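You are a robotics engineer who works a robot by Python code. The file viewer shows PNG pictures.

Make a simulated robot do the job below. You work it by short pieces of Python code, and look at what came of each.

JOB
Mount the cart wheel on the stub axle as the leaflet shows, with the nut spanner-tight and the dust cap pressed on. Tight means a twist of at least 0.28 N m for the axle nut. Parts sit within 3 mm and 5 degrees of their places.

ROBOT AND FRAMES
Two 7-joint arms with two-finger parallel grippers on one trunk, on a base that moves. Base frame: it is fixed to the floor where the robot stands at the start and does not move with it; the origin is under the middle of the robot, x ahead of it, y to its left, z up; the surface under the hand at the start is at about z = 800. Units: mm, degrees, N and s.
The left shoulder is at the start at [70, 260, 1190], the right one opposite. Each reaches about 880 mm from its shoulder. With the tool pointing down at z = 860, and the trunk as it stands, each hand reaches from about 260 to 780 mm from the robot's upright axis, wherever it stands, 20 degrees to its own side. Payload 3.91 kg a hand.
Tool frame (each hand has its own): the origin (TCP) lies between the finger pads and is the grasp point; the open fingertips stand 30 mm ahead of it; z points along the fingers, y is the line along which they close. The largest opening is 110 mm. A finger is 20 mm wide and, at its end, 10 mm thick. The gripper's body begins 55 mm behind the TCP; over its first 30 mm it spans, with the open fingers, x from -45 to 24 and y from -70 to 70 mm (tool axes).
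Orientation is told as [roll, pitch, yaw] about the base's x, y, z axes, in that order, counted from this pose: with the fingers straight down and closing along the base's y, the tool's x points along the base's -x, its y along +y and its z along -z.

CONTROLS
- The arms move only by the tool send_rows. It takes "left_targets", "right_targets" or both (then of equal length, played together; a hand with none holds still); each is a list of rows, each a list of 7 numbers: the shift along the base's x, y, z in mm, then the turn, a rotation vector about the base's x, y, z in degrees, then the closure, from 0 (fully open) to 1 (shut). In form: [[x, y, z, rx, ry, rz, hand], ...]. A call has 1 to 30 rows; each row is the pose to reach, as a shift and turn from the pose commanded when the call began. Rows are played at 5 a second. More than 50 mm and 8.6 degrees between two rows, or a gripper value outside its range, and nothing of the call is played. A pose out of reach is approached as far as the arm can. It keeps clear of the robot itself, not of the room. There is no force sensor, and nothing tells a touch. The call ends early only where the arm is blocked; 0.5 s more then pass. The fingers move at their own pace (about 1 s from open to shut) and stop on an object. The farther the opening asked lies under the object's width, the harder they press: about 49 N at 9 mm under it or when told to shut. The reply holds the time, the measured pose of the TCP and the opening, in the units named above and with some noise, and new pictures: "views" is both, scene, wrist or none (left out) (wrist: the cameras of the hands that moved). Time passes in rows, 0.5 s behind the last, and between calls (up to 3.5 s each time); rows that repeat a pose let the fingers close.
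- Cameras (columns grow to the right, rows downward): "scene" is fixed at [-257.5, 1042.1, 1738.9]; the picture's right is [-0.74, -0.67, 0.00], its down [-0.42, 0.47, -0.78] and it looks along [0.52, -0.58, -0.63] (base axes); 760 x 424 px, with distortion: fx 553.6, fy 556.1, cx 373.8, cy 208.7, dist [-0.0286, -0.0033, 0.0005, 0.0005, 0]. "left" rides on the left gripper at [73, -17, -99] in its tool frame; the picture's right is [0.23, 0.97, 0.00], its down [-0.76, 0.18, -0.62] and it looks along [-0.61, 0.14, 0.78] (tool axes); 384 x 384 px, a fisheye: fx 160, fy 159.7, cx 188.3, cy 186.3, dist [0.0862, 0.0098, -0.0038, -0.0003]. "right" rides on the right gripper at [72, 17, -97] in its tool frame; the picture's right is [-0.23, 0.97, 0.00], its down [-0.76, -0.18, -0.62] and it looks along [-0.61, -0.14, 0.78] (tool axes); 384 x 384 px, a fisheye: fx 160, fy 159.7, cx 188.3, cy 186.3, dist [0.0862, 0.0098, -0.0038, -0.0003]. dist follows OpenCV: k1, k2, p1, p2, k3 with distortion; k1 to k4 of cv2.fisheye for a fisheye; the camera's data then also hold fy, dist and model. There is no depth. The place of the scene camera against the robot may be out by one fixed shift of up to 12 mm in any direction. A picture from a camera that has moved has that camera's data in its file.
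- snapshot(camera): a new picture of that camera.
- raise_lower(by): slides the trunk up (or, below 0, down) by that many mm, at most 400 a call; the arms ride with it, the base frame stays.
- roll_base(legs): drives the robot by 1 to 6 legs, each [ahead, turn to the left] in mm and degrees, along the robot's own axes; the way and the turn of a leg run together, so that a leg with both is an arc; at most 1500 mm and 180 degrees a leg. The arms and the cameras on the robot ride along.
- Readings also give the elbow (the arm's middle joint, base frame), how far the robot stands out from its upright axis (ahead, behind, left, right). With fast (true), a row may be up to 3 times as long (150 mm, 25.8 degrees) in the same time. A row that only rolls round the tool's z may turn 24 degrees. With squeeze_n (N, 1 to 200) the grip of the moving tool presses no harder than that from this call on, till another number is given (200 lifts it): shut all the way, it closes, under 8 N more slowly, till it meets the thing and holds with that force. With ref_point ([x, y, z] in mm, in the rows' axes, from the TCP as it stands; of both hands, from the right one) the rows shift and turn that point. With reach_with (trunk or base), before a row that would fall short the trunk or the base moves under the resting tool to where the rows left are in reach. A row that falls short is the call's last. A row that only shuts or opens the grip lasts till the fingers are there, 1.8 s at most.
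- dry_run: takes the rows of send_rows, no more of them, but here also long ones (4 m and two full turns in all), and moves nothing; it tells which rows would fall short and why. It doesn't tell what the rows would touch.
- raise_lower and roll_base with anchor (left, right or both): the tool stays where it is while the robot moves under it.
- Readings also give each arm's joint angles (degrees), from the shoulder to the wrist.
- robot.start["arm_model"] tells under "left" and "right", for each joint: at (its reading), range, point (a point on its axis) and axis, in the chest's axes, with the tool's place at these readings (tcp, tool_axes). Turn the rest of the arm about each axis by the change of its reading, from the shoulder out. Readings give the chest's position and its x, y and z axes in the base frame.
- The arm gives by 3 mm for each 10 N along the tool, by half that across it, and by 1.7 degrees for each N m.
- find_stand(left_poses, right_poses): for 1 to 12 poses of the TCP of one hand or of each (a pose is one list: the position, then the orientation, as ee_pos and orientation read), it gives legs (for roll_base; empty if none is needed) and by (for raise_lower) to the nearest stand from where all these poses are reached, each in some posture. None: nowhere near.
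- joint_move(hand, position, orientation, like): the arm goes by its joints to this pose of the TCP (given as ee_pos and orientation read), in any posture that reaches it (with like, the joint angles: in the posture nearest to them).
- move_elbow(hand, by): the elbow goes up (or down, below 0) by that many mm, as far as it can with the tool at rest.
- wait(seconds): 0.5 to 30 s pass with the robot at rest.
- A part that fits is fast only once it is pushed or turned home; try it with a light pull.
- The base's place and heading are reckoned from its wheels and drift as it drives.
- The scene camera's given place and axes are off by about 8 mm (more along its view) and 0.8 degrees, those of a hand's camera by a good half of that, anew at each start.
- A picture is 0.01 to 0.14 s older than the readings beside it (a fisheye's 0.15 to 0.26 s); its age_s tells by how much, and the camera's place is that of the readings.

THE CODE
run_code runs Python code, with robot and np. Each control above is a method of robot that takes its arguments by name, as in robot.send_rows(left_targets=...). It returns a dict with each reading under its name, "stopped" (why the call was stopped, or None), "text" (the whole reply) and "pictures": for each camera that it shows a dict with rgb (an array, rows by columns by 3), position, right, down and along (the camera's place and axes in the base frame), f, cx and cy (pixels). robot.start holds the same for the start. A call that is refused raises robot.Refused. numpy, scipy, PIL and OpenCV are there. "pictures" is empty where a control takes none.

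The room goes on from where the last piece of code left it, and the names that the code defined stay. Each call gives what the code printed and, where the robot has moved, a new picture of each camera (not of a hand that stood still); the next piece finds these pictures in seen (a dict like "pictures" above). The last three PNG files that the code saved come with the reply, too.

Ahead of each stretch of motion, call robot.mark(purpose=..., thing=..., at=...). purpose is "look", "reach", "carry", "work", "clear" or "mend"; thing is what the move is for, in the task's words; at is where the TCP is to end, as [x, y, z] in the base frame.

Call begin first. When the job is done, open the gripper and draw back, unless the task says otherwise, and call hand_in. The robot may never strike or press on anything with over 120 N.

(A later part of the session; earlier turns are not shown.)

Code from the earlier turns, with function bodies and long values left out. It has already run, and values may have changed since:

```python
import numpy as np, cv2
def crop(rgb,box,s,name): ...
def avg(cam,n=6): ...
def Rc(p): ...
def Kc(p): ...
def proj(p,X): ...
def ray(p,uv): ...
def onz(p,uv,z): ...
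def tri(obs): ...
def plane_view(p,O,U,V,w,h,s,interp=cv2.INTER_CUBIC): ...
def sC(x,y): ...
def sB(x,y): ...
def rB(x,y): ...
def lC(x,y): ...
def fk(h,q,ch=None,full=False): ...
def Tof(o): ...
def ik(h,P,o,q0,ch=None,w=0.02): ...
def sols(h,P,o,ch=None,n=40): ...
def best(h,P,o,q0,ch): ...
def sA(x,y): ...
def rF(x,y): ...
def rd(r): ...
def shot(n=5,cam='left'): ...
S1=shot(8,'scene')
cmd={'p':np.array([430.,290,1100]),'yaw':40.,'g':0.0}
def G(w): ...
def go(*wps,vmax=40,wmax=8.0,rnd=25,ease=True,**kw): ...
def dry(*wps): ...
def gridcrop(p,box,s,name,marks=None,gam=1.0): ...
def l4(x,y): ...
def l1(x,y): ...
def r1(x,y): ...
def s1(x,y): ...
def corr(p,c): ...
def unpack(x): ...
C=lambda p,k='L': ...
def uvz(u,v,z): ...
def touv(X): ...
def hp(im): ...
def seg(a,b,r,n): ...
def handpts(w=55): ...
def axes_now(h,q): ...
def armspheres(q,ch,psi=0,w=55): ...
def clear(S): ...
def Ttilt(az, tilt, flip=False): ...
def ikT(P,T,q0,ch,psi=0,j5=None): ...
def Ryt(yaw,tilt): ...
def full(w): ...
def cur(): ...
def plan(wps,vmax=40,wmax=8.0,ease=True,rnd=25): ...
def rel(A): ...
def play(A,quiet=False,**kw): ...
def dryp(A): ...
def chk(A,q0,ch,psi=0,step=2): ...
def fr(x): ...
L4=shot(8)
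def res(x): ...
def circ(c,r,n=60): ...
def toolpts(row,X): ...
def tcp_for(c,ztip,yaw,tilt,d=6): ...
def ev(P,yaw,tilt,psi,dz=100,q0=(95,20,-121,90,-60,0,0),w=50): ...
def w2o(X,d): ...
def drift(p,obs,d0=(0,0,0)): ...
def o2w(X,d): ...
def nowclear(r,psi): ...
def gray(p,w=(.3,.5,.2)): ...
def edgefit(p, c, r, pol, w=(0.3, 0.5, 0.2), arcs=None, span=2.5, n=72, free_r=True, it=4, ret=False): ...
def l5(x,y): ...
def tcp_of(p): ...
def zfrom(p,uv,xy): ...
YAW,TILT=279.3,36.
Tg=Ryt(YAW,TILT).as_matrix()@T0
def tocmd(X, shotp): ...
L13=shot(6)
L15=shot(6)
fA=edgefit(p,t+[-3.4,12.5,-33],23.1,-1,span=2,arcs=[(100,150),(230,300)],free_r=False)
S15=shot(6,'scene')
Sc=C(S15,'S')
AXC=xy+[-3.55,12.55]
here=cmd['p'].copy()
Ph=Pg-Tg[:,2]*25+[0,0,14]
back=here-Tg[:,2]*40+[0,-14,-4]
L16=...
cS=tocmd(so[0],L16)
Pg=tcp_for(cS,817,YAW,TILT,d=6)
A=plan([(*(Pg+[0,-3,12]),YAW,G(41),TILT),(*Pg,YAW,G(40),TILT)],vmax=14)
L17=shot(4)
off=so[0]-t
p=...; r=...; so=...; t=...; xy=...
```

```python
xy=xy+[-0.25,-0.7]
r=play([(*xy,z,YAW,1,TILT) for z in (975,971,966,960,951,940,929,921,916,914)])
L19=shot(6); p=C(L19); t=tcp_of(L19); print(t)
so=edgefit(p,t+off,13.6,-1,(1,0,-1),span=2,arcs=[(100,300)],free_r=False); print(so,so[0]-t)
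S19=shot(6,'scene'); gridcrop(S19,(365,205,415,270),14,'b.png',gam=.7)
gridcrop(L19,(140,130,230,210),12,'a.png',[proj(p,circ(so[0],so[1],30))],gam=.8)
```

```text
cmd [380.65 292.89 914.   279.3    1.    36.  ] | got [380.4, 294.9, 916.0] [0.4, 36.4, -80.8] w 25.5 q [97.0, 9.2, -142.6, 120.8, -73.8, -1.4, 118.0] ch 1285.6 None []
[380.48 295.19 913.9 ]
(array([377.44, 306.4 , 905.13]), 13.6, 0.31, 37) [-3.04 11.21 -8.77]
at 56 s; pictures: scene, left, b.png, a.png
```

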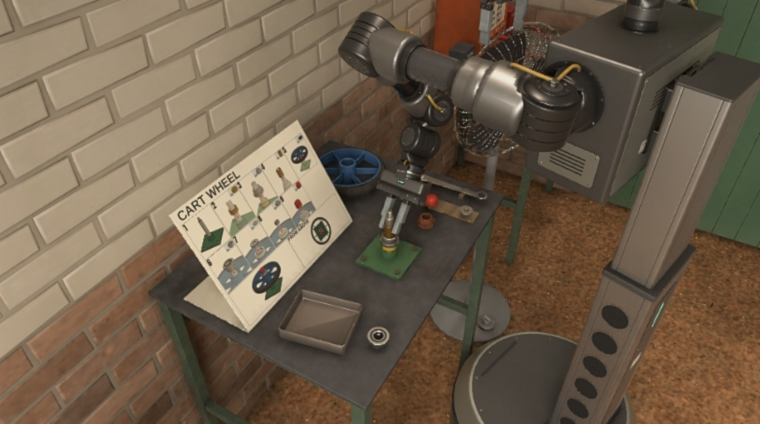

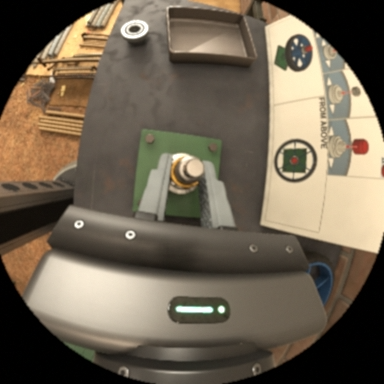

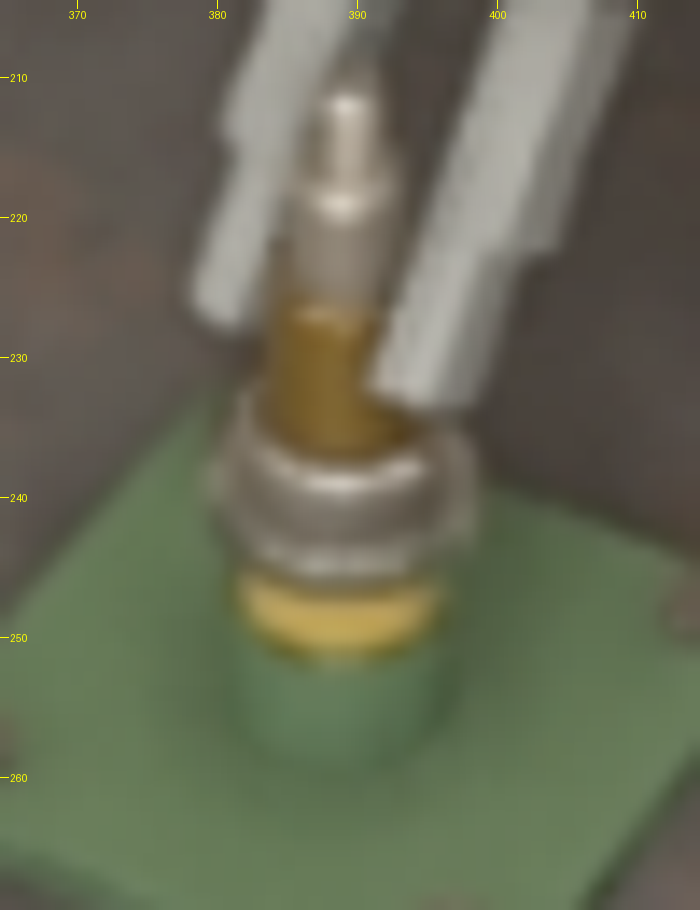

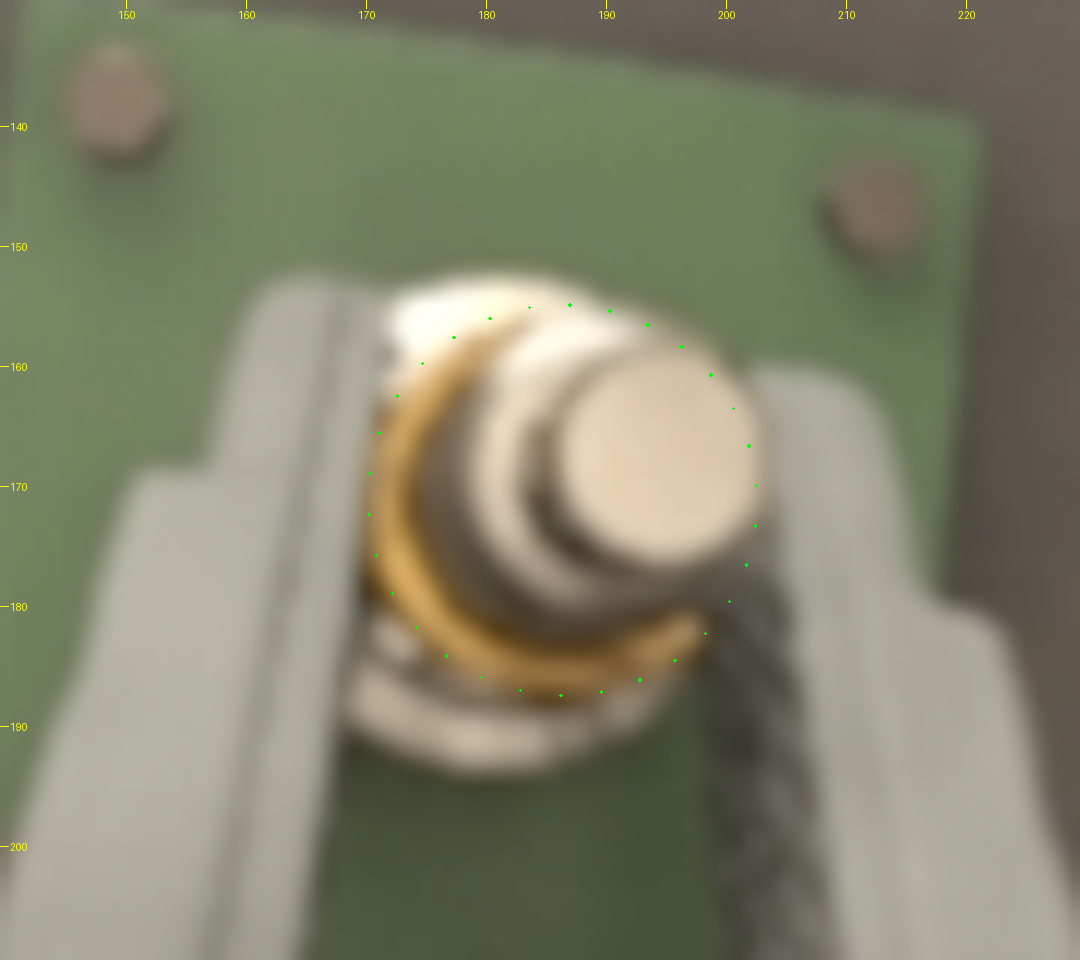

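```python
AXC=xy+off[:2]; print(AXC)
W=np.array([680.9,144.,860.])
def wheelmarks(p,W,zs=848,zr=850,rr=90,a0=None):
    m=[proj(p,circ(W,22,30)),proj(p,circ([*W[:2],zr],rr,90)),proj(p,circ([*W[:2],830],104,90))]
    if a0 is not None:
        for k in range(6):
            a=np.radians(a0+60*k); m.append(proj(p,[[W[0]+r*np.cos(a),W[1]+r*np.sin(a),zs] for r in np.linspace(22,88,10)]))
    return m
p=C(L4)
for uv in [(686,473),(931,436),(1068,626),(775,882),(615,716)]:
    X=onz(p,l4(*uv),845); print(X,np.degrees(np.arctan2(X[1]-W[1],X[0]-W[0]))%60,np.hypot(*(X-W)[:2]))
a0=np.mean([np.degrees(np.arctan2(*(onz(p,l4(*uv),845)-W)[[1,0]]))%60 for uv in [(686,473),(931,436),(1068,626),(775,882),(615,716)]]); print(a0)
gridcrop(L13,(265,150,384,310),8,'a.png',wheelmarks(C(L13),W,845,850,90,a0),gam=.6)
gridcrop(S1,(312,138,395,202),16,'b.png',wheelmarks(C(S1,'S'),W,845,850,90,a0),gam=.6)
gridcrop(L4,(135,85,285,235),8,'c.png',wheelmarks(p,W,845,850,90,a0),gam=.6)
```

```text
[377.42 303.88]
[660.49 230.75 845.  ] 43.236947896518046 89.12026880541778
[744.5  204.87 845.  ] 43.743388893942885 88.04113611659582
[763.51 118.62 845.  ] 42.92370837515314 86.42309831434432
[618.01  88.77 845.  ] 41.28628995986779 83.69889863103363
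[599.32 170.71 845.  ] 41.86935020243939 85.83952845773126
42.61193706558426
at 56 s; pictures: a.png, b.png, c.png
```

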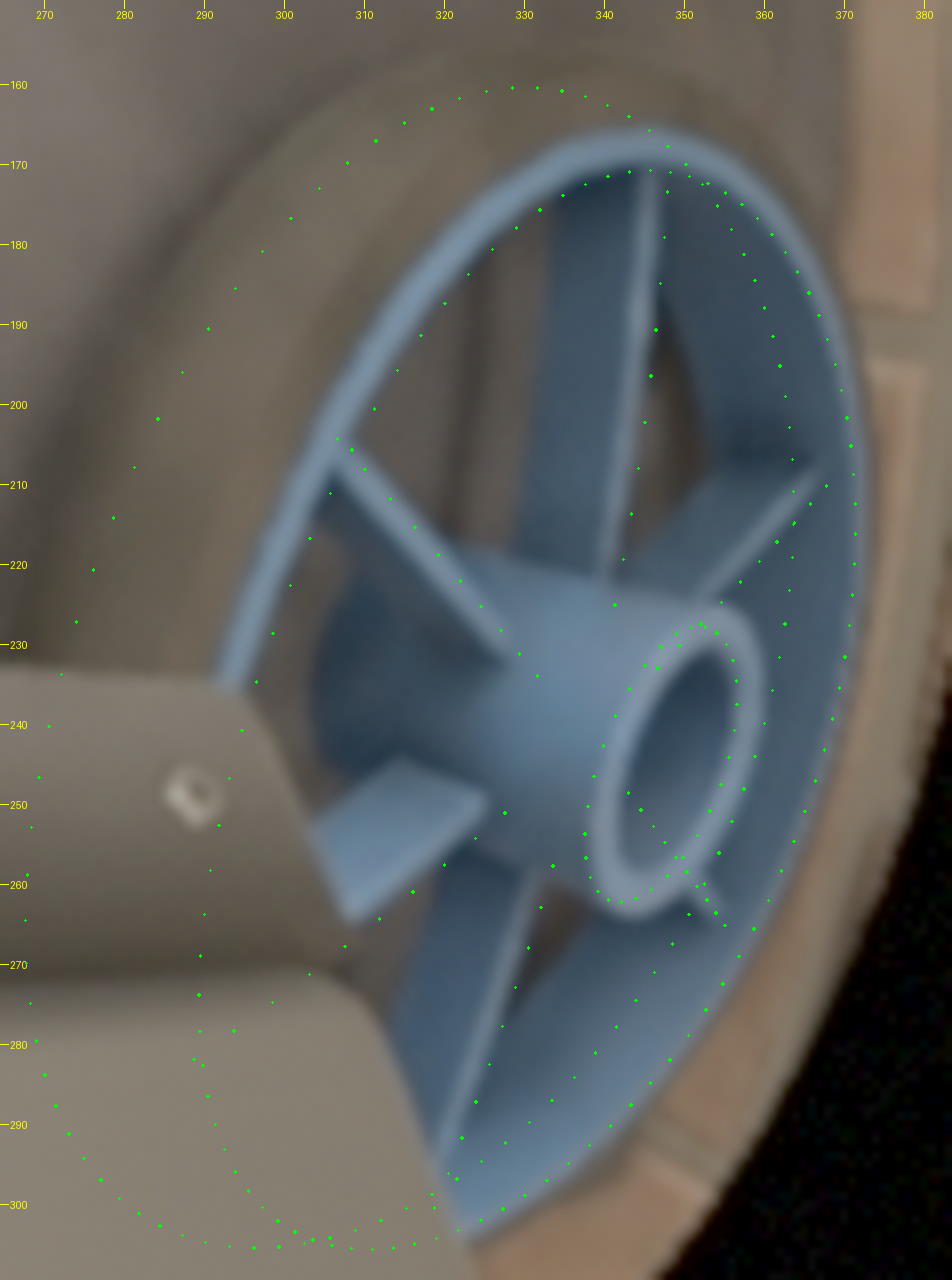

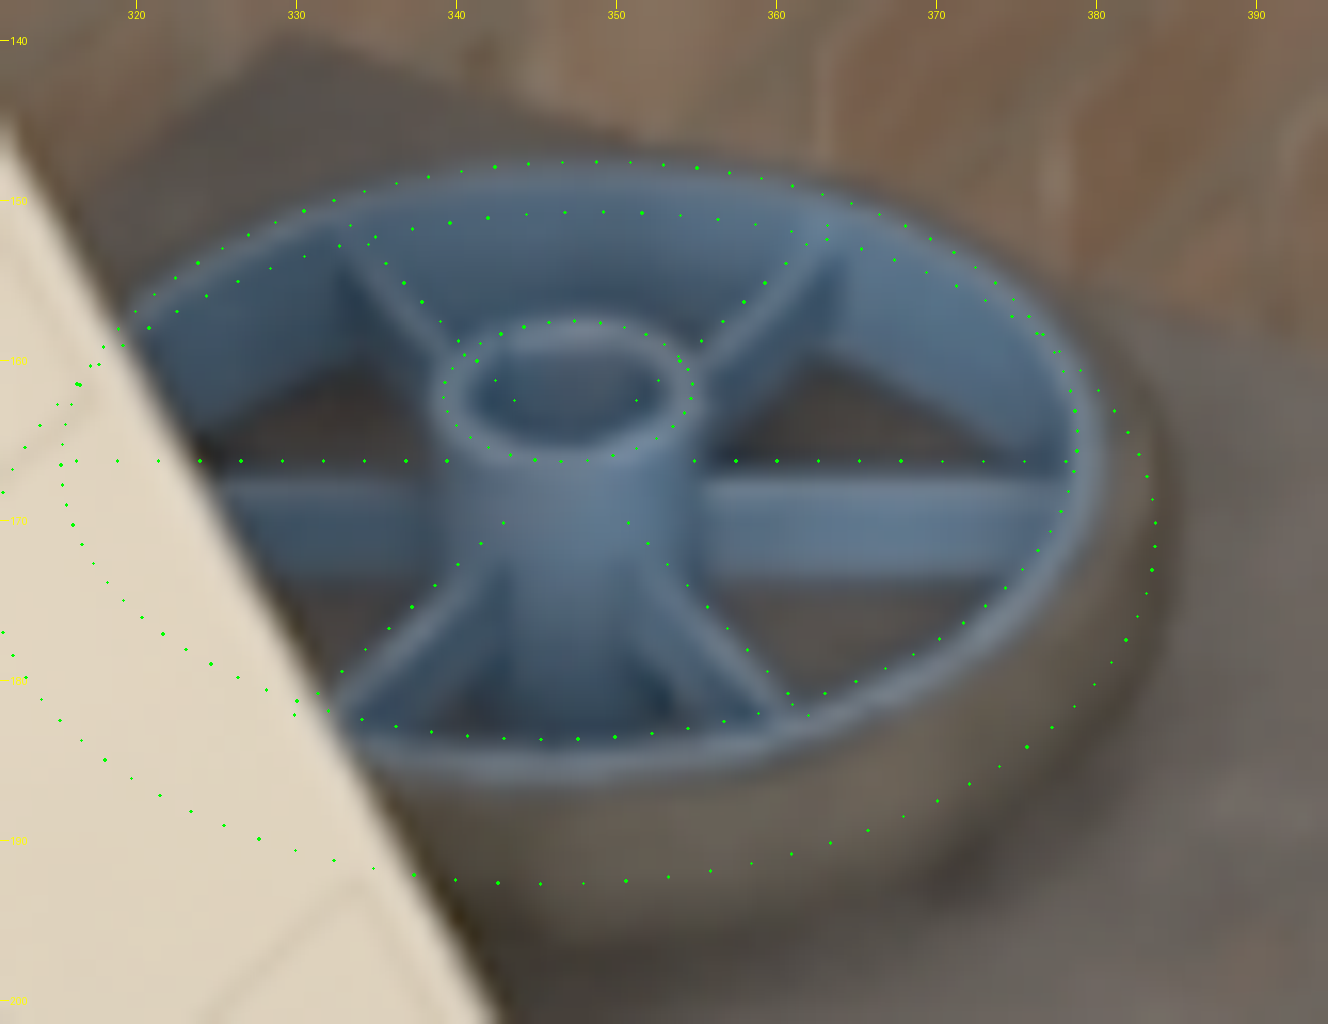

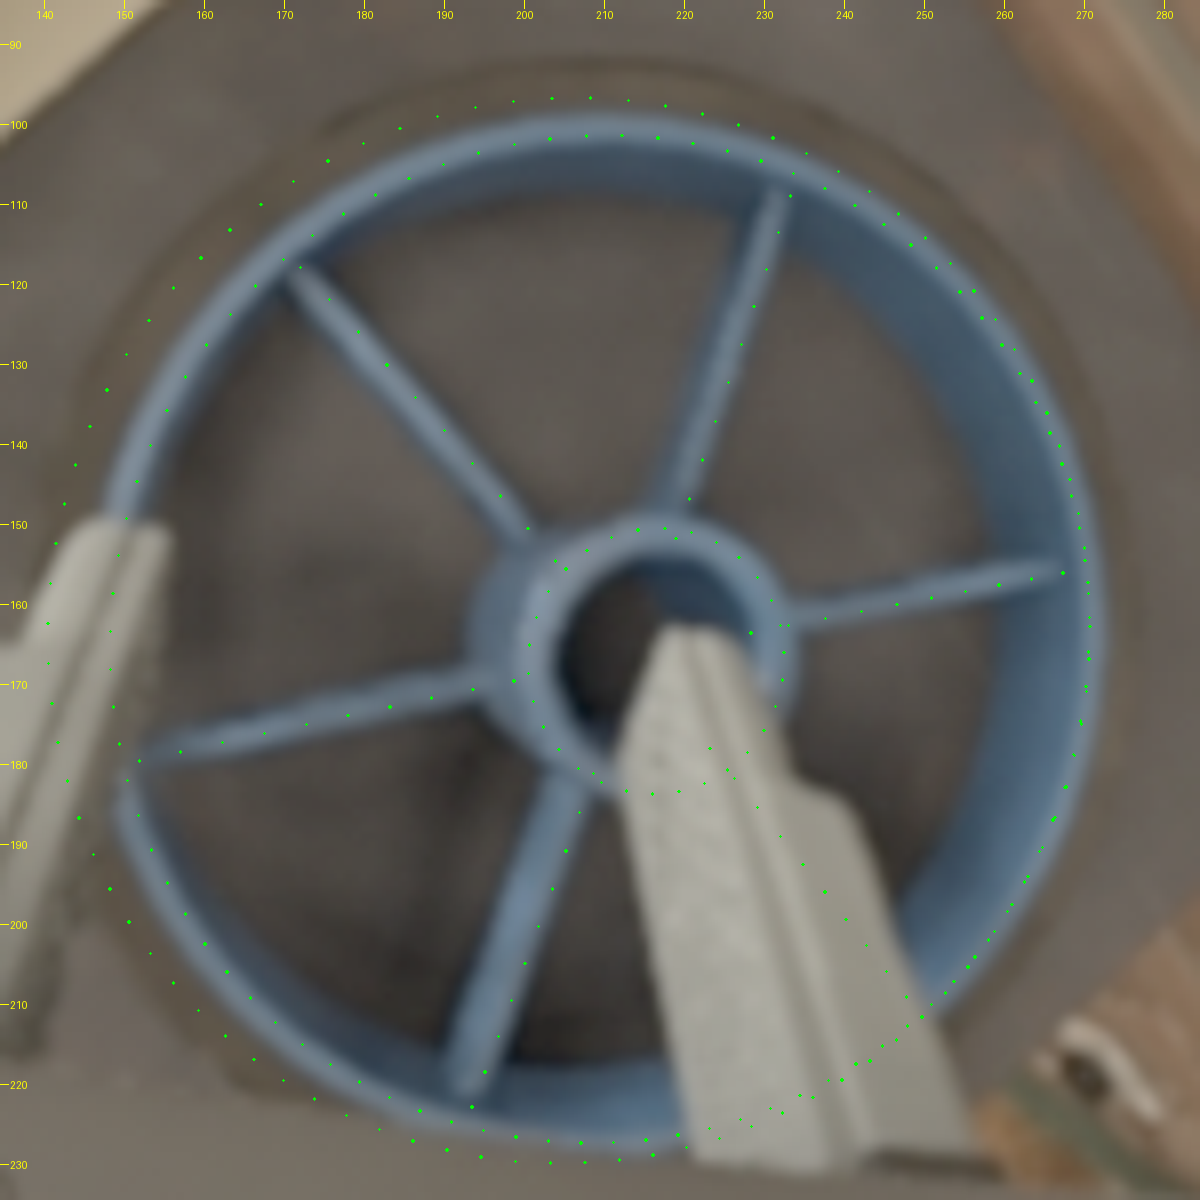

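```python
here=cmd['p'].copy(); back=here-Tg[:,2]*38+[2,-16,0]; YW=282.6
cmd['g']=G(44); A=plan([(*back,YAW,G(46),TILT),(520,180,965,280,G(60),18),(672,146,935,YW,G(70),0),(681,144.5,905,YW,G(70),0)],vmax=40); cmd['g']=1
t=dryp(np.vstack([A,np.r_[681,144.5,872,YW,.5,0],np.r_[675,140,950,YW,.5,0],np.r_[470,170,1030,YW,.5,0],np.r_[379,305,1035,YW,.5,0],np.r_[379,305,930,YW,.5,0]])); print(t)
chk(A,r['left_joint angles'],np.array([0,0,1287.]),-3.2,2)
```

```text
every row is in reach
[383. 280. 924. 279.   1.  36.] [  98.    8. -141.  121.  -74.    1.  119.] 0.0 {'leaf': 147.0, 'strut': 208.0, 'wall': 298.0, 'wheel': 161.0}
[423. 235. 950. 279.   1.  31.] [ 103.    7. -137.  115.  -72.    7.  113.] 0.0 {'leaf': 133.0, 'strut': 202.0, 'wall': 305.0, 'wheel': 147.0}
[487. 198. 960. 280.   0.  22.] [ 104.    9. -132.  103.  -71.   10.  100.] 0.0 {'leaf': 98.0, 'strut': 189.0, 'wall': 293.0, 'wheel': 98.0}
[556. 172. 958. 281.   0.  14.] [ 101.   11. -128.   87.  -69.   12.   87.] 0.0 {'leaf': 88.0, 'strut': 181.0, 'wall': 232.0, 'wheel': 69.0}
[627. 156. 944. 282.   0.   5.] [  95.   10. -123.   66.  -67.   15.   72.] 0.0 {'leaf': 83.0, 'strut': 146.0, 'wall': 166.0, 'wheel': 55.0}
[677. 145. 917. 283.   0.   0.] [  87.    3. -121.   39.  -67.   21.   57.] 0.0 {'leaf': 52.0, 'strut': 132.0, 'wall': 119.0, 'wheel': 29.0}
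[681. 144. 905. 283.   0.   0.] [  85.    1. -122.   33.  -67.   23.   54.] 0.0 {'leaf': 50.0, 'strut': 131.0, 'wall': 116.0, 'wheel': 17.0}
at 56 s; pictures: scene
```

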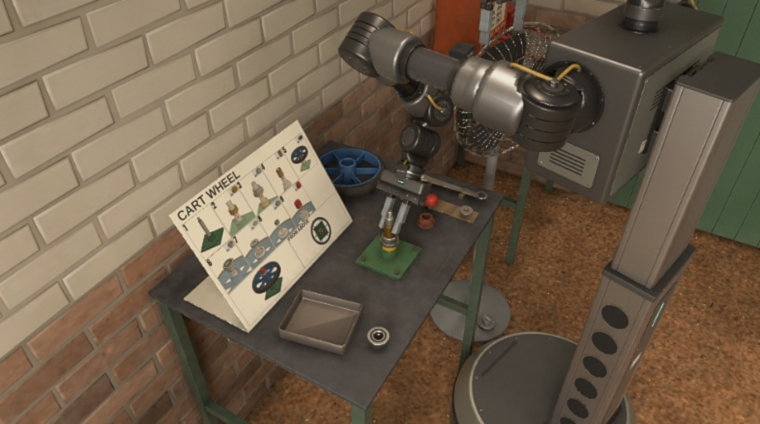

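```python
robot.mark(purpose='clear',thing='the spacer sleeve',at=[float(x) for x in back])
play([(*here,YAW,G(44),TILT)],quiet=True)
robot.mark(purpose='reach',thing='the wheel',at=[681,144.5,873])
r=play(A)
L20=shot(6); p=C(L20); t=tcp_of(L20); print(t)
wo=edgefit(p,W,23.5,-1,(-.5,0,1),span=3); wi=edgefit(p,W,18,1,(0,0,1),span=3); print(wo,wi)
gridcrop(L20,(90,60,290,230),7,'a.png',[proj(p,circ(wi[0],wi[1],30)),proj(p,circ(wi[0],23.5,30))]+wheelmarks(p,wi[0],839,848,91,a0)[1:],gam=.7)
```

```text
cmd [681.   144.5  905.   282.6    0.36   0.  ] | got [680.7, 145.9, 904.6] [0.2, 0.1, -77.6] w 69.2 q [87.2, 1.5, -129.0, 38.8, -60.9, 27.1, 61.1] ch 1289.4 None []
[680.15 146.66 905.55]
(array([679.51, 145.29, 860.  ]), 24.28, 0.53, 66) (array([679.46, 145.76, 860.  ]), 17.57, 0.23, 72)
at 60 s; pictures: scene, left, a.png
```

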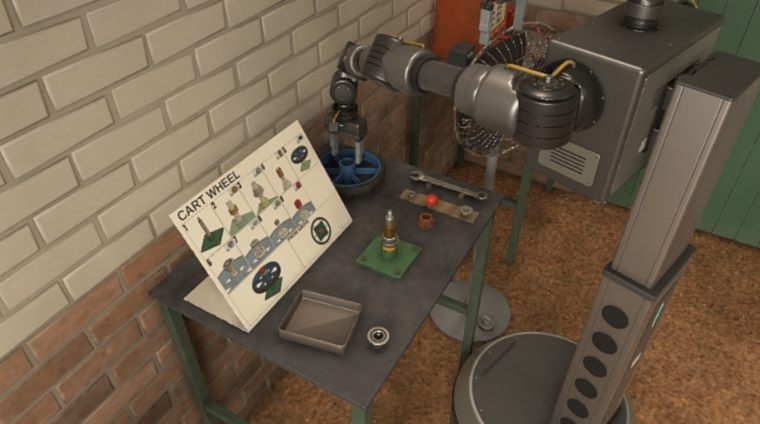

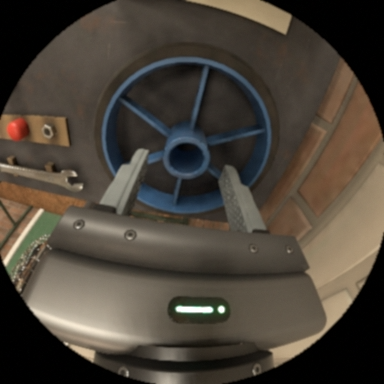

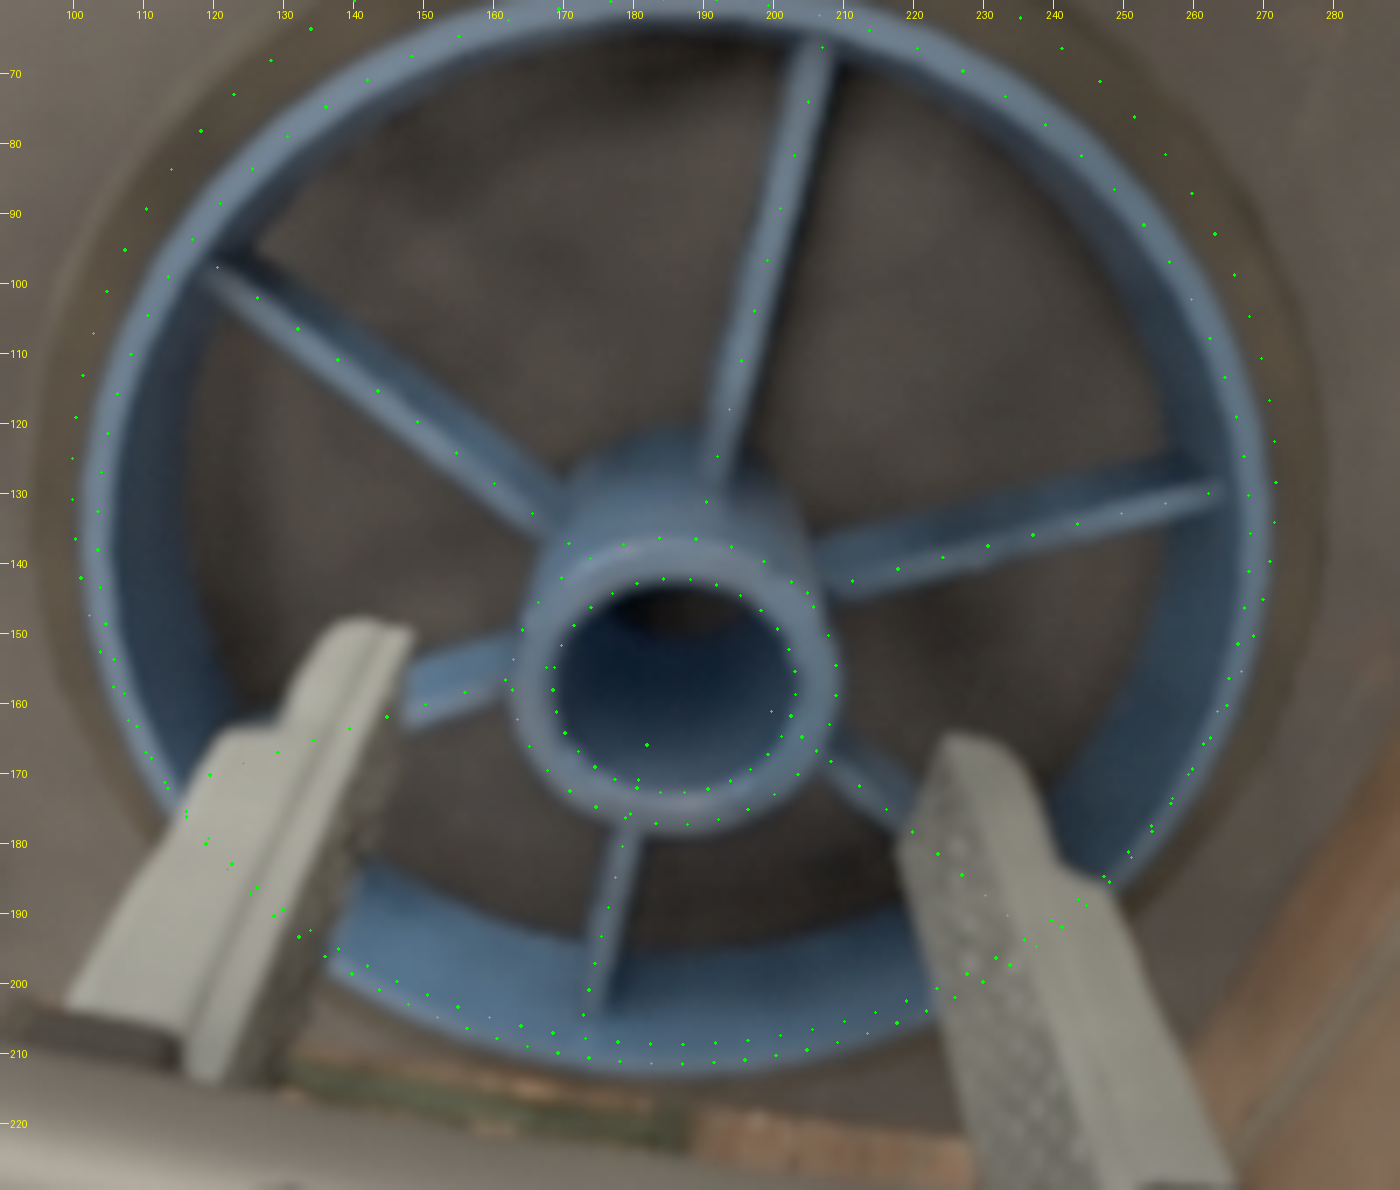

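```python
cW=tocmd([679.5,145.6,860],L20); print(cW)
Pg=np.array([cW[0],cW[1],872.])
A=plan([(*Pg,YW,G(64),0)],vmax=16)
r=play(np.vstack([A,np.r_[Pg,YW,1,0]]),squeeze_n=200)
L21=shot(6); p=C(L21); t=tcp_of(L21); print(t)
for dz in (-14,-12,-10):
    wi=edgefit(p,t+[-1.3,-.3,dz],17.5,1,(0,0,1),span=2.5); print(dz,wi,wi[0]-t)
gridcrop(L21,(80,40,300,240),6,'a.png',[proj(p,circ(wi[0],wi[1],30))],gam=.7)
```

```text
[681.66 143.73 859.45]
cmd [681.66 143.73 872.   282.6    1.     0.  ] | got [682.0, 144.8, 871.5] [0.2, 0.0, -77.5] w 47.7 q [82.6, -1.5, -132.6, 31.2, -58.1, 30.2, 60.1] ch 1289.4 None []
[681.93 145.12 870.83]
-14 (array([680.85, 143.68, 856.83]), 17.87, 0.3, 72) [ -1.08  -1.44 -14.  ]
-12 (array([680.28, 144.93, 858.83]), 17.56, 0.3, 72) [ -1.65  -0.19 -12.  ]
-10 (array([679.71, 146.17, 860.83]), 17.24, 0.3, 72) [ -2.22   1.05 -10.  ]
at 62 s; pictures: scene, left, a.png
```

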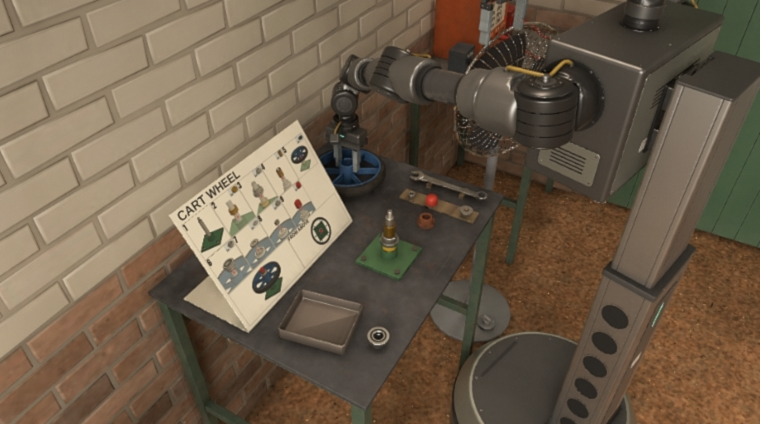

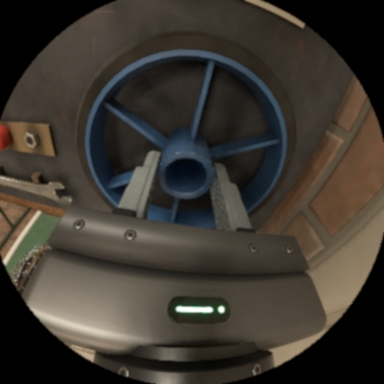

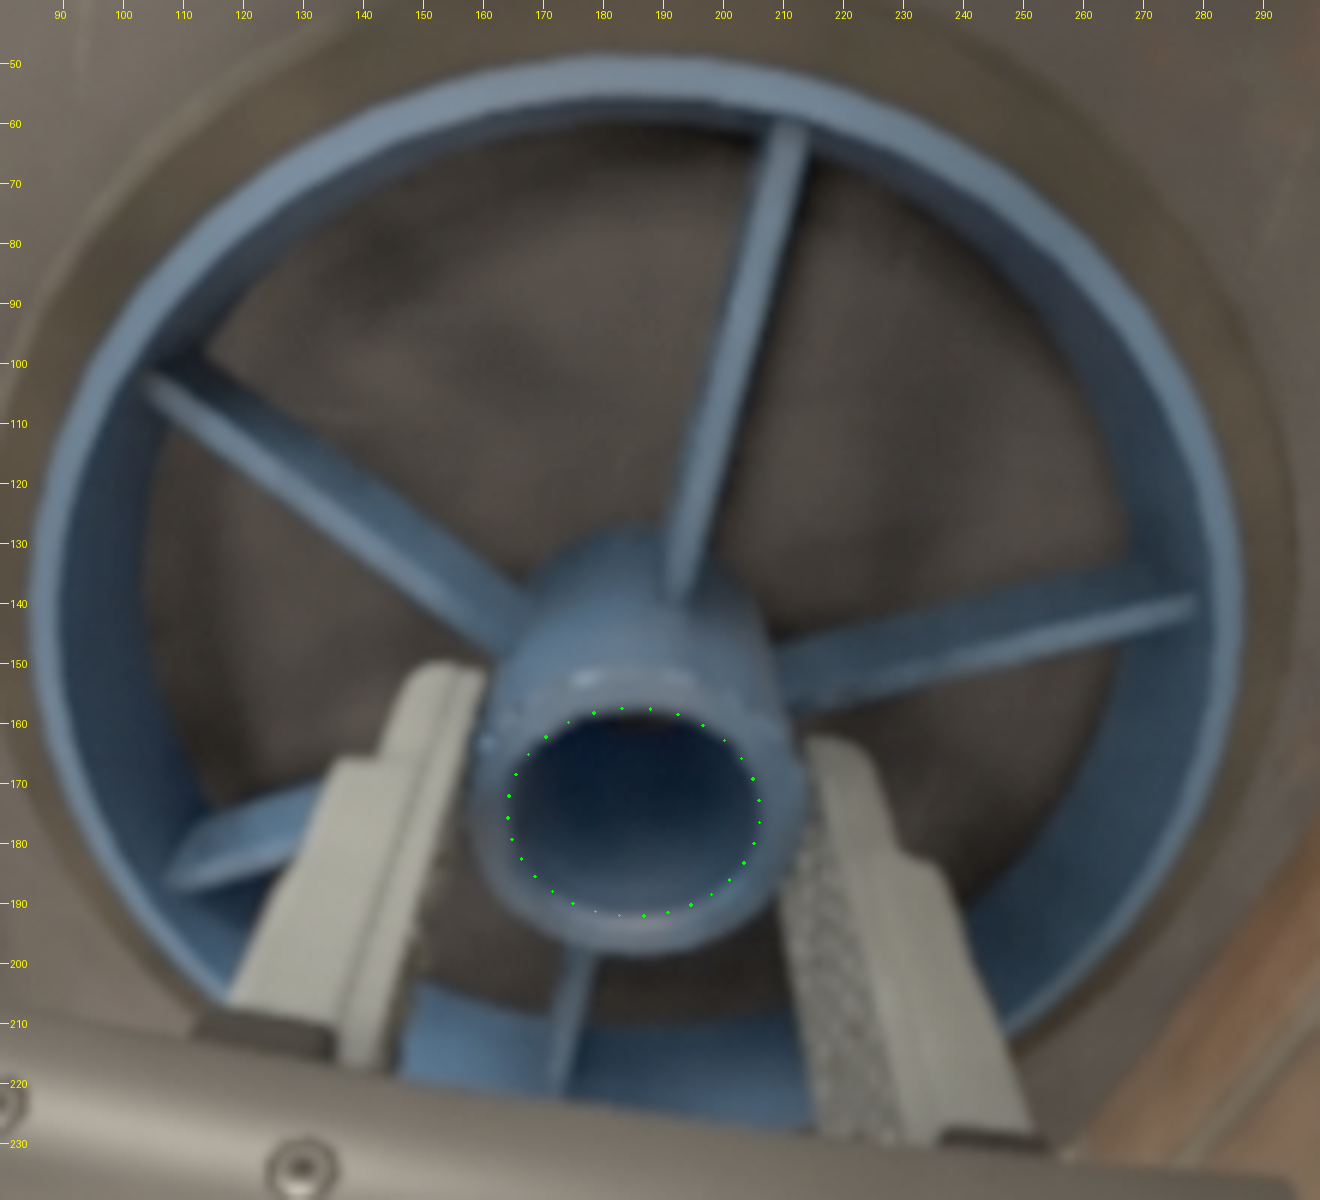

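```python
offW=np.array([-1.65,-.19,-12]); xy=np.array([377.5,304.3])-offW[:2]
robot.mark(purpose='carry',thing='the wheel onto the stub axle',at=[float(xy[0]),float(xy[1]),931])
A=plan([(678,143,915,YW,1,0),(590,130,985,YW,1,0),(475,170,1032,YW,1,0),(*xy,1040,YW,1,0),(*xy,1027,YW,1,0)],vmax=32,rnd=35)
t=dryp(A); print(t)
if 'every row' in t:
    r=play(A)
    L22=shot(6); p=C(L22); t=tcp_of(L22); print(t)
    wi=edgefit(p,t+offW,17.5,1,(0,0,1),span=2.5); print(wi,wi[0]-t)
    S22=shot(4,'scene'); gridcrop(S22,(330,150,450,280),8,'b.png',gam=.7)
    gridcrop(L22,(130,70,240,210),9,'a.png',[proj(p,circ(wi[0],wi[1],30)),proj(p,circ([*wi[0][:2],859],23.1,40)),proj(p,circ([*wi[0][:2],t[2]-72],24,40))],gam=.7)
```

```text
every row is in reach
cmd [ 379.15  304.49 1027.    282.6     1.      0.  ] | got [378.7, 306.1, 1026.5] [0.1, 0.0, -77.5] w 47.7 q [112.3, 51.5, -121.2, 140.2, -71.2, -1.3, 100.3] ch 1288.0 None []
[ 380.19  305.79 1026.27]
(array([ 378.43,  305.89, 1014.27]), 17.72, 0.19, 71) [ -1.76   0.1  -12.  ]
at 67 s; pictures: scene, left, b.png, a.png
```

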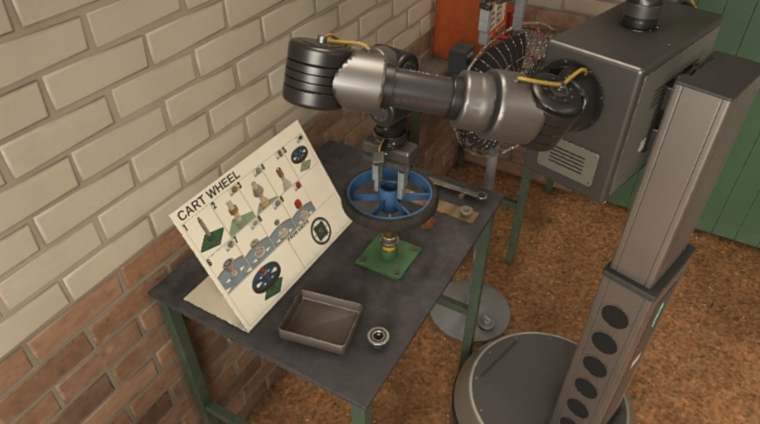

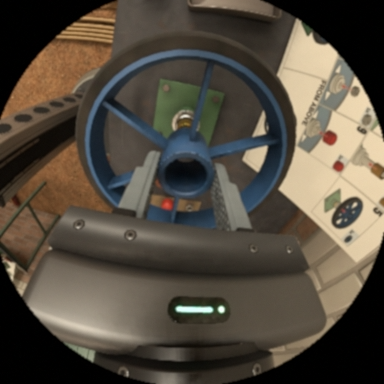

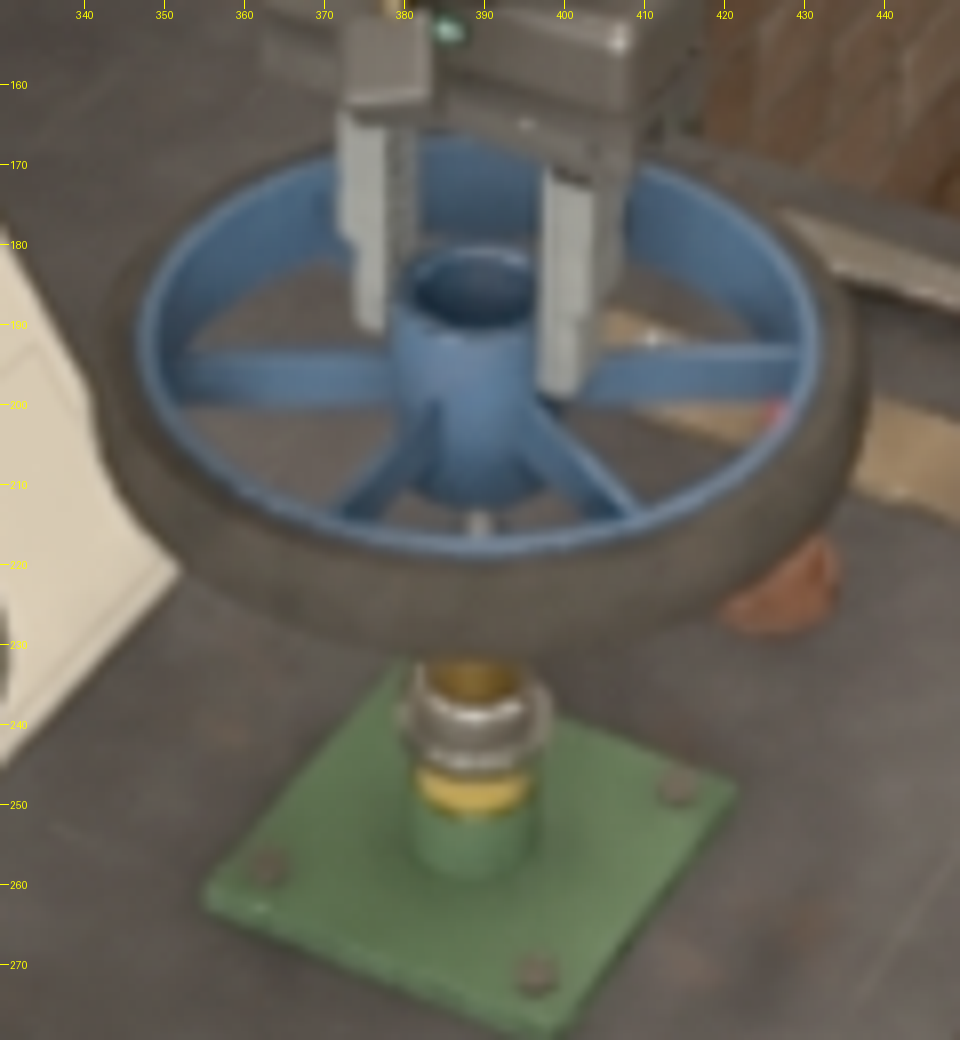

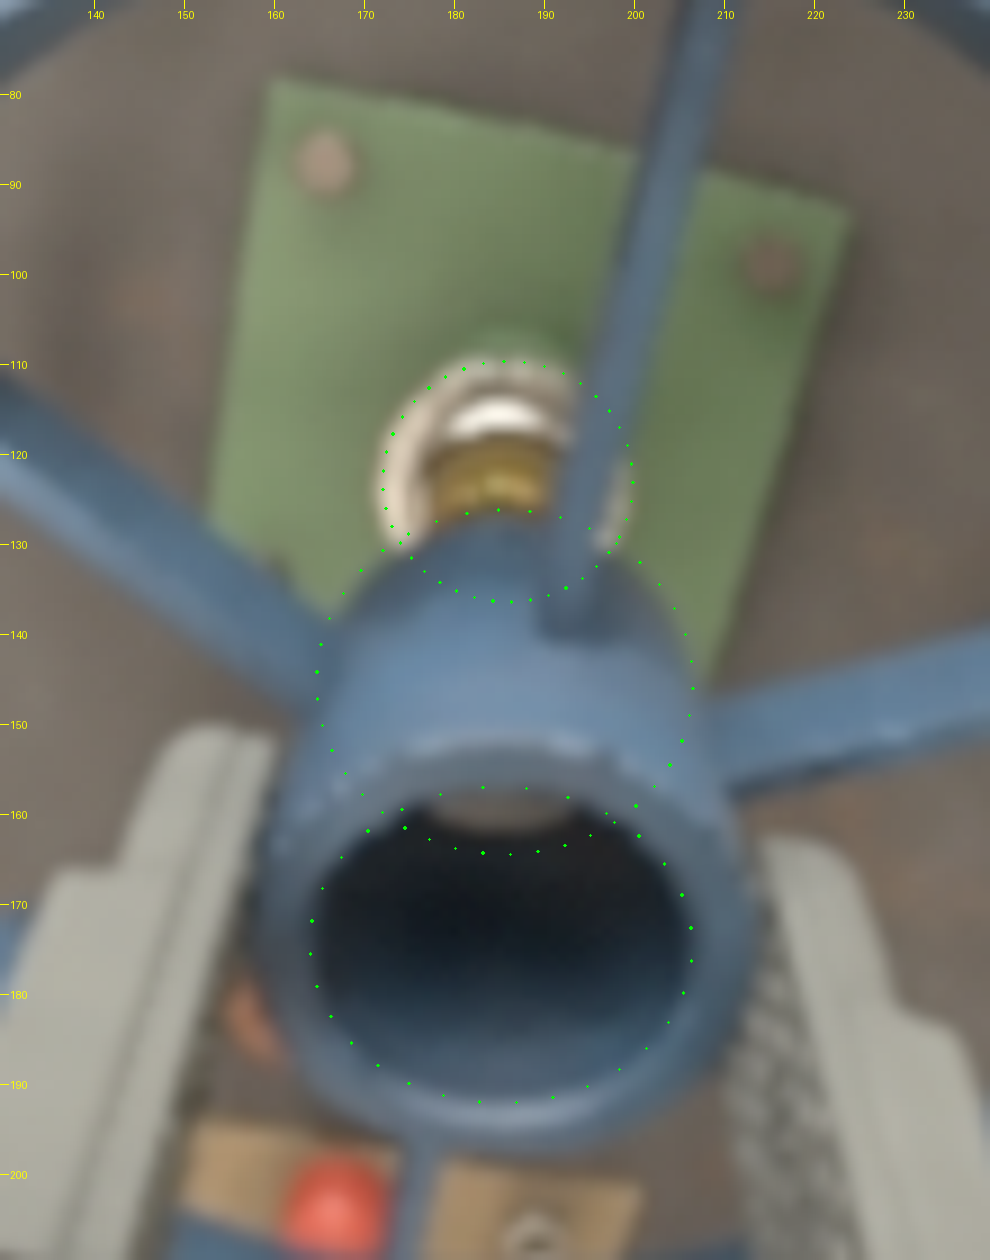

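```python
fl=edgefit(p,[*wi[0][:2],859],23.1,-1,(1,0,0),span=3,arcs=[(115,215),(-20,15)],free_r=False); print(fl,fl[0][:2]-wi[0][:2])
dxy=np.clip((fl[0][:2]-wi[0][:2])*.7,-1.5,1.5); xy=xy+dxy; print(xy)
r=go((*xy,953,YW,1,0),vmax=20)
L23=shot(6); p=C(L23); t=tcp_of(L23); print(t)
wi=edgefit(p,t+offW,17.5,1,(0,0,1),span=2.5); print(wi,wi[0]-t)
fl=edgefit(p,[*wi[0][:2],859],23.1,-1,(1,0,0),span=3,arcs=[(100,170)],free_r=False); print(fl)
m=[proj(p,circ(wi[0],wi[1],30)),proj(p,circ([*wi[0][:2],859],23.1,40)),proj(p,circ([*wi[0][:2],t[2]-72],24,40)),proj(p,circ([*wi[0][:2],947],5,20))]
gridcrop(L23,(140,100,230,205),11,'a.png',m,gam=.6)
```

```text
(array([378.12, 306.32, 859.  ]), 23.1, 0.45, 25) [-0.31  0.43]
[378.93 304.79]
cmd [378.93 304.79 953.   282.6    1.     0.  ] | got [377.7, 306.2, 950.8] [0.1, 0.0, -77.5] w 47.7 q [99.9, 50.2, -124.5, 134.4, -65.9, -13.8, 95.0] ch 1290.3 None []
[377.67 304.6  952.5 ]
(array([375.83, 304.66, 940.5 ]), 17.79, 0.31, 72) [ -1.84   0.06 -12.  ]
(array([376.47, 305.2 , 859.  ]), 23.1, 0.26, 11)
at 68 s; pictures: scene, left, a.png
```

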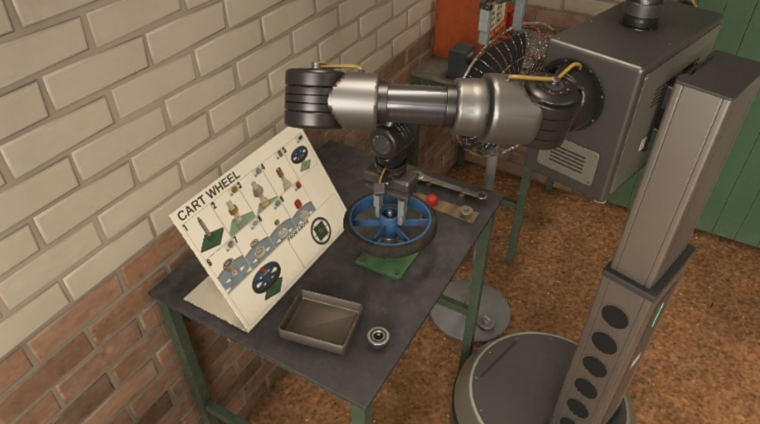

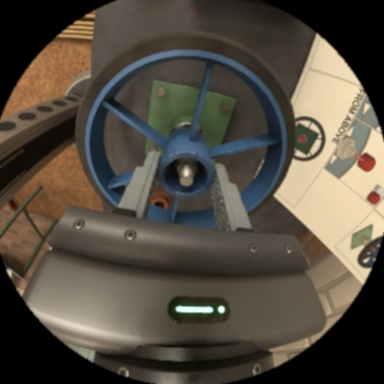

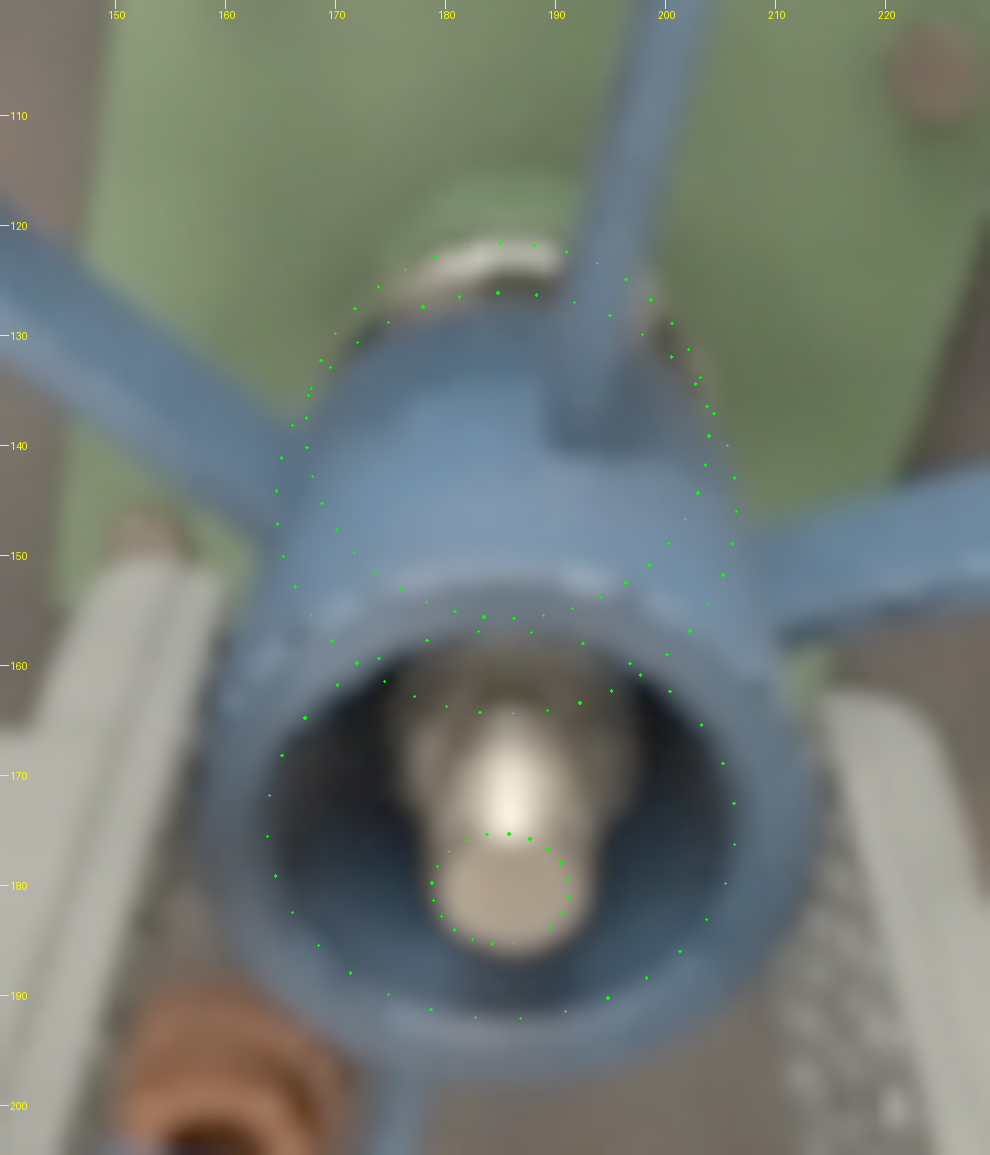

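```python
xy=xy+[.7,.3]
r=play([(*xy,z,YW,1,0) for z in (951,948,944,940,936,932,930)])
L24=shot(6); p=C(L24); t=tcp_of(L24); print(t)
wi=edgefit(p,t+offW,17.5,1,(0,0,1),span=2.5); print(wi,wi[0]-t)
m=[proj(p,circ(wi[0],wi[1],30)),proj(p,circ([*wi[0][:2],947],5,20))]
gridcrop(L24,(140,100,230,215),10,'a.png',m,gam=.6)
S24=shot(6,'scene'); Sc=C(S24,'S'); gridcrop(S24,(335,180,445,285),9,'b.png',[proj(Sc,circ([379,304.5,919],24,30)),proj(Sc,circ([379,304.5,907],91,60))],gam=.7)
```

```text
cmd [379.63 305.09 930.   282.6    1.     0.  ] | got [378.8, 306.1, 931.5] [0.2, 0.0, -77.5] w 47.7 q [96.4, 50.0, -124.8, 131.9, -64.4, -16.4, 92.7] ch 1290.4 None []
[378.71 307.48 932.05]
(array([376.9 , 307.2 , 920.05]), 18.15, 0.54, 62) [ -1.81  -0.28 -12.  ]
at 70 s; pictures: scene, left, a.png, b.png
```

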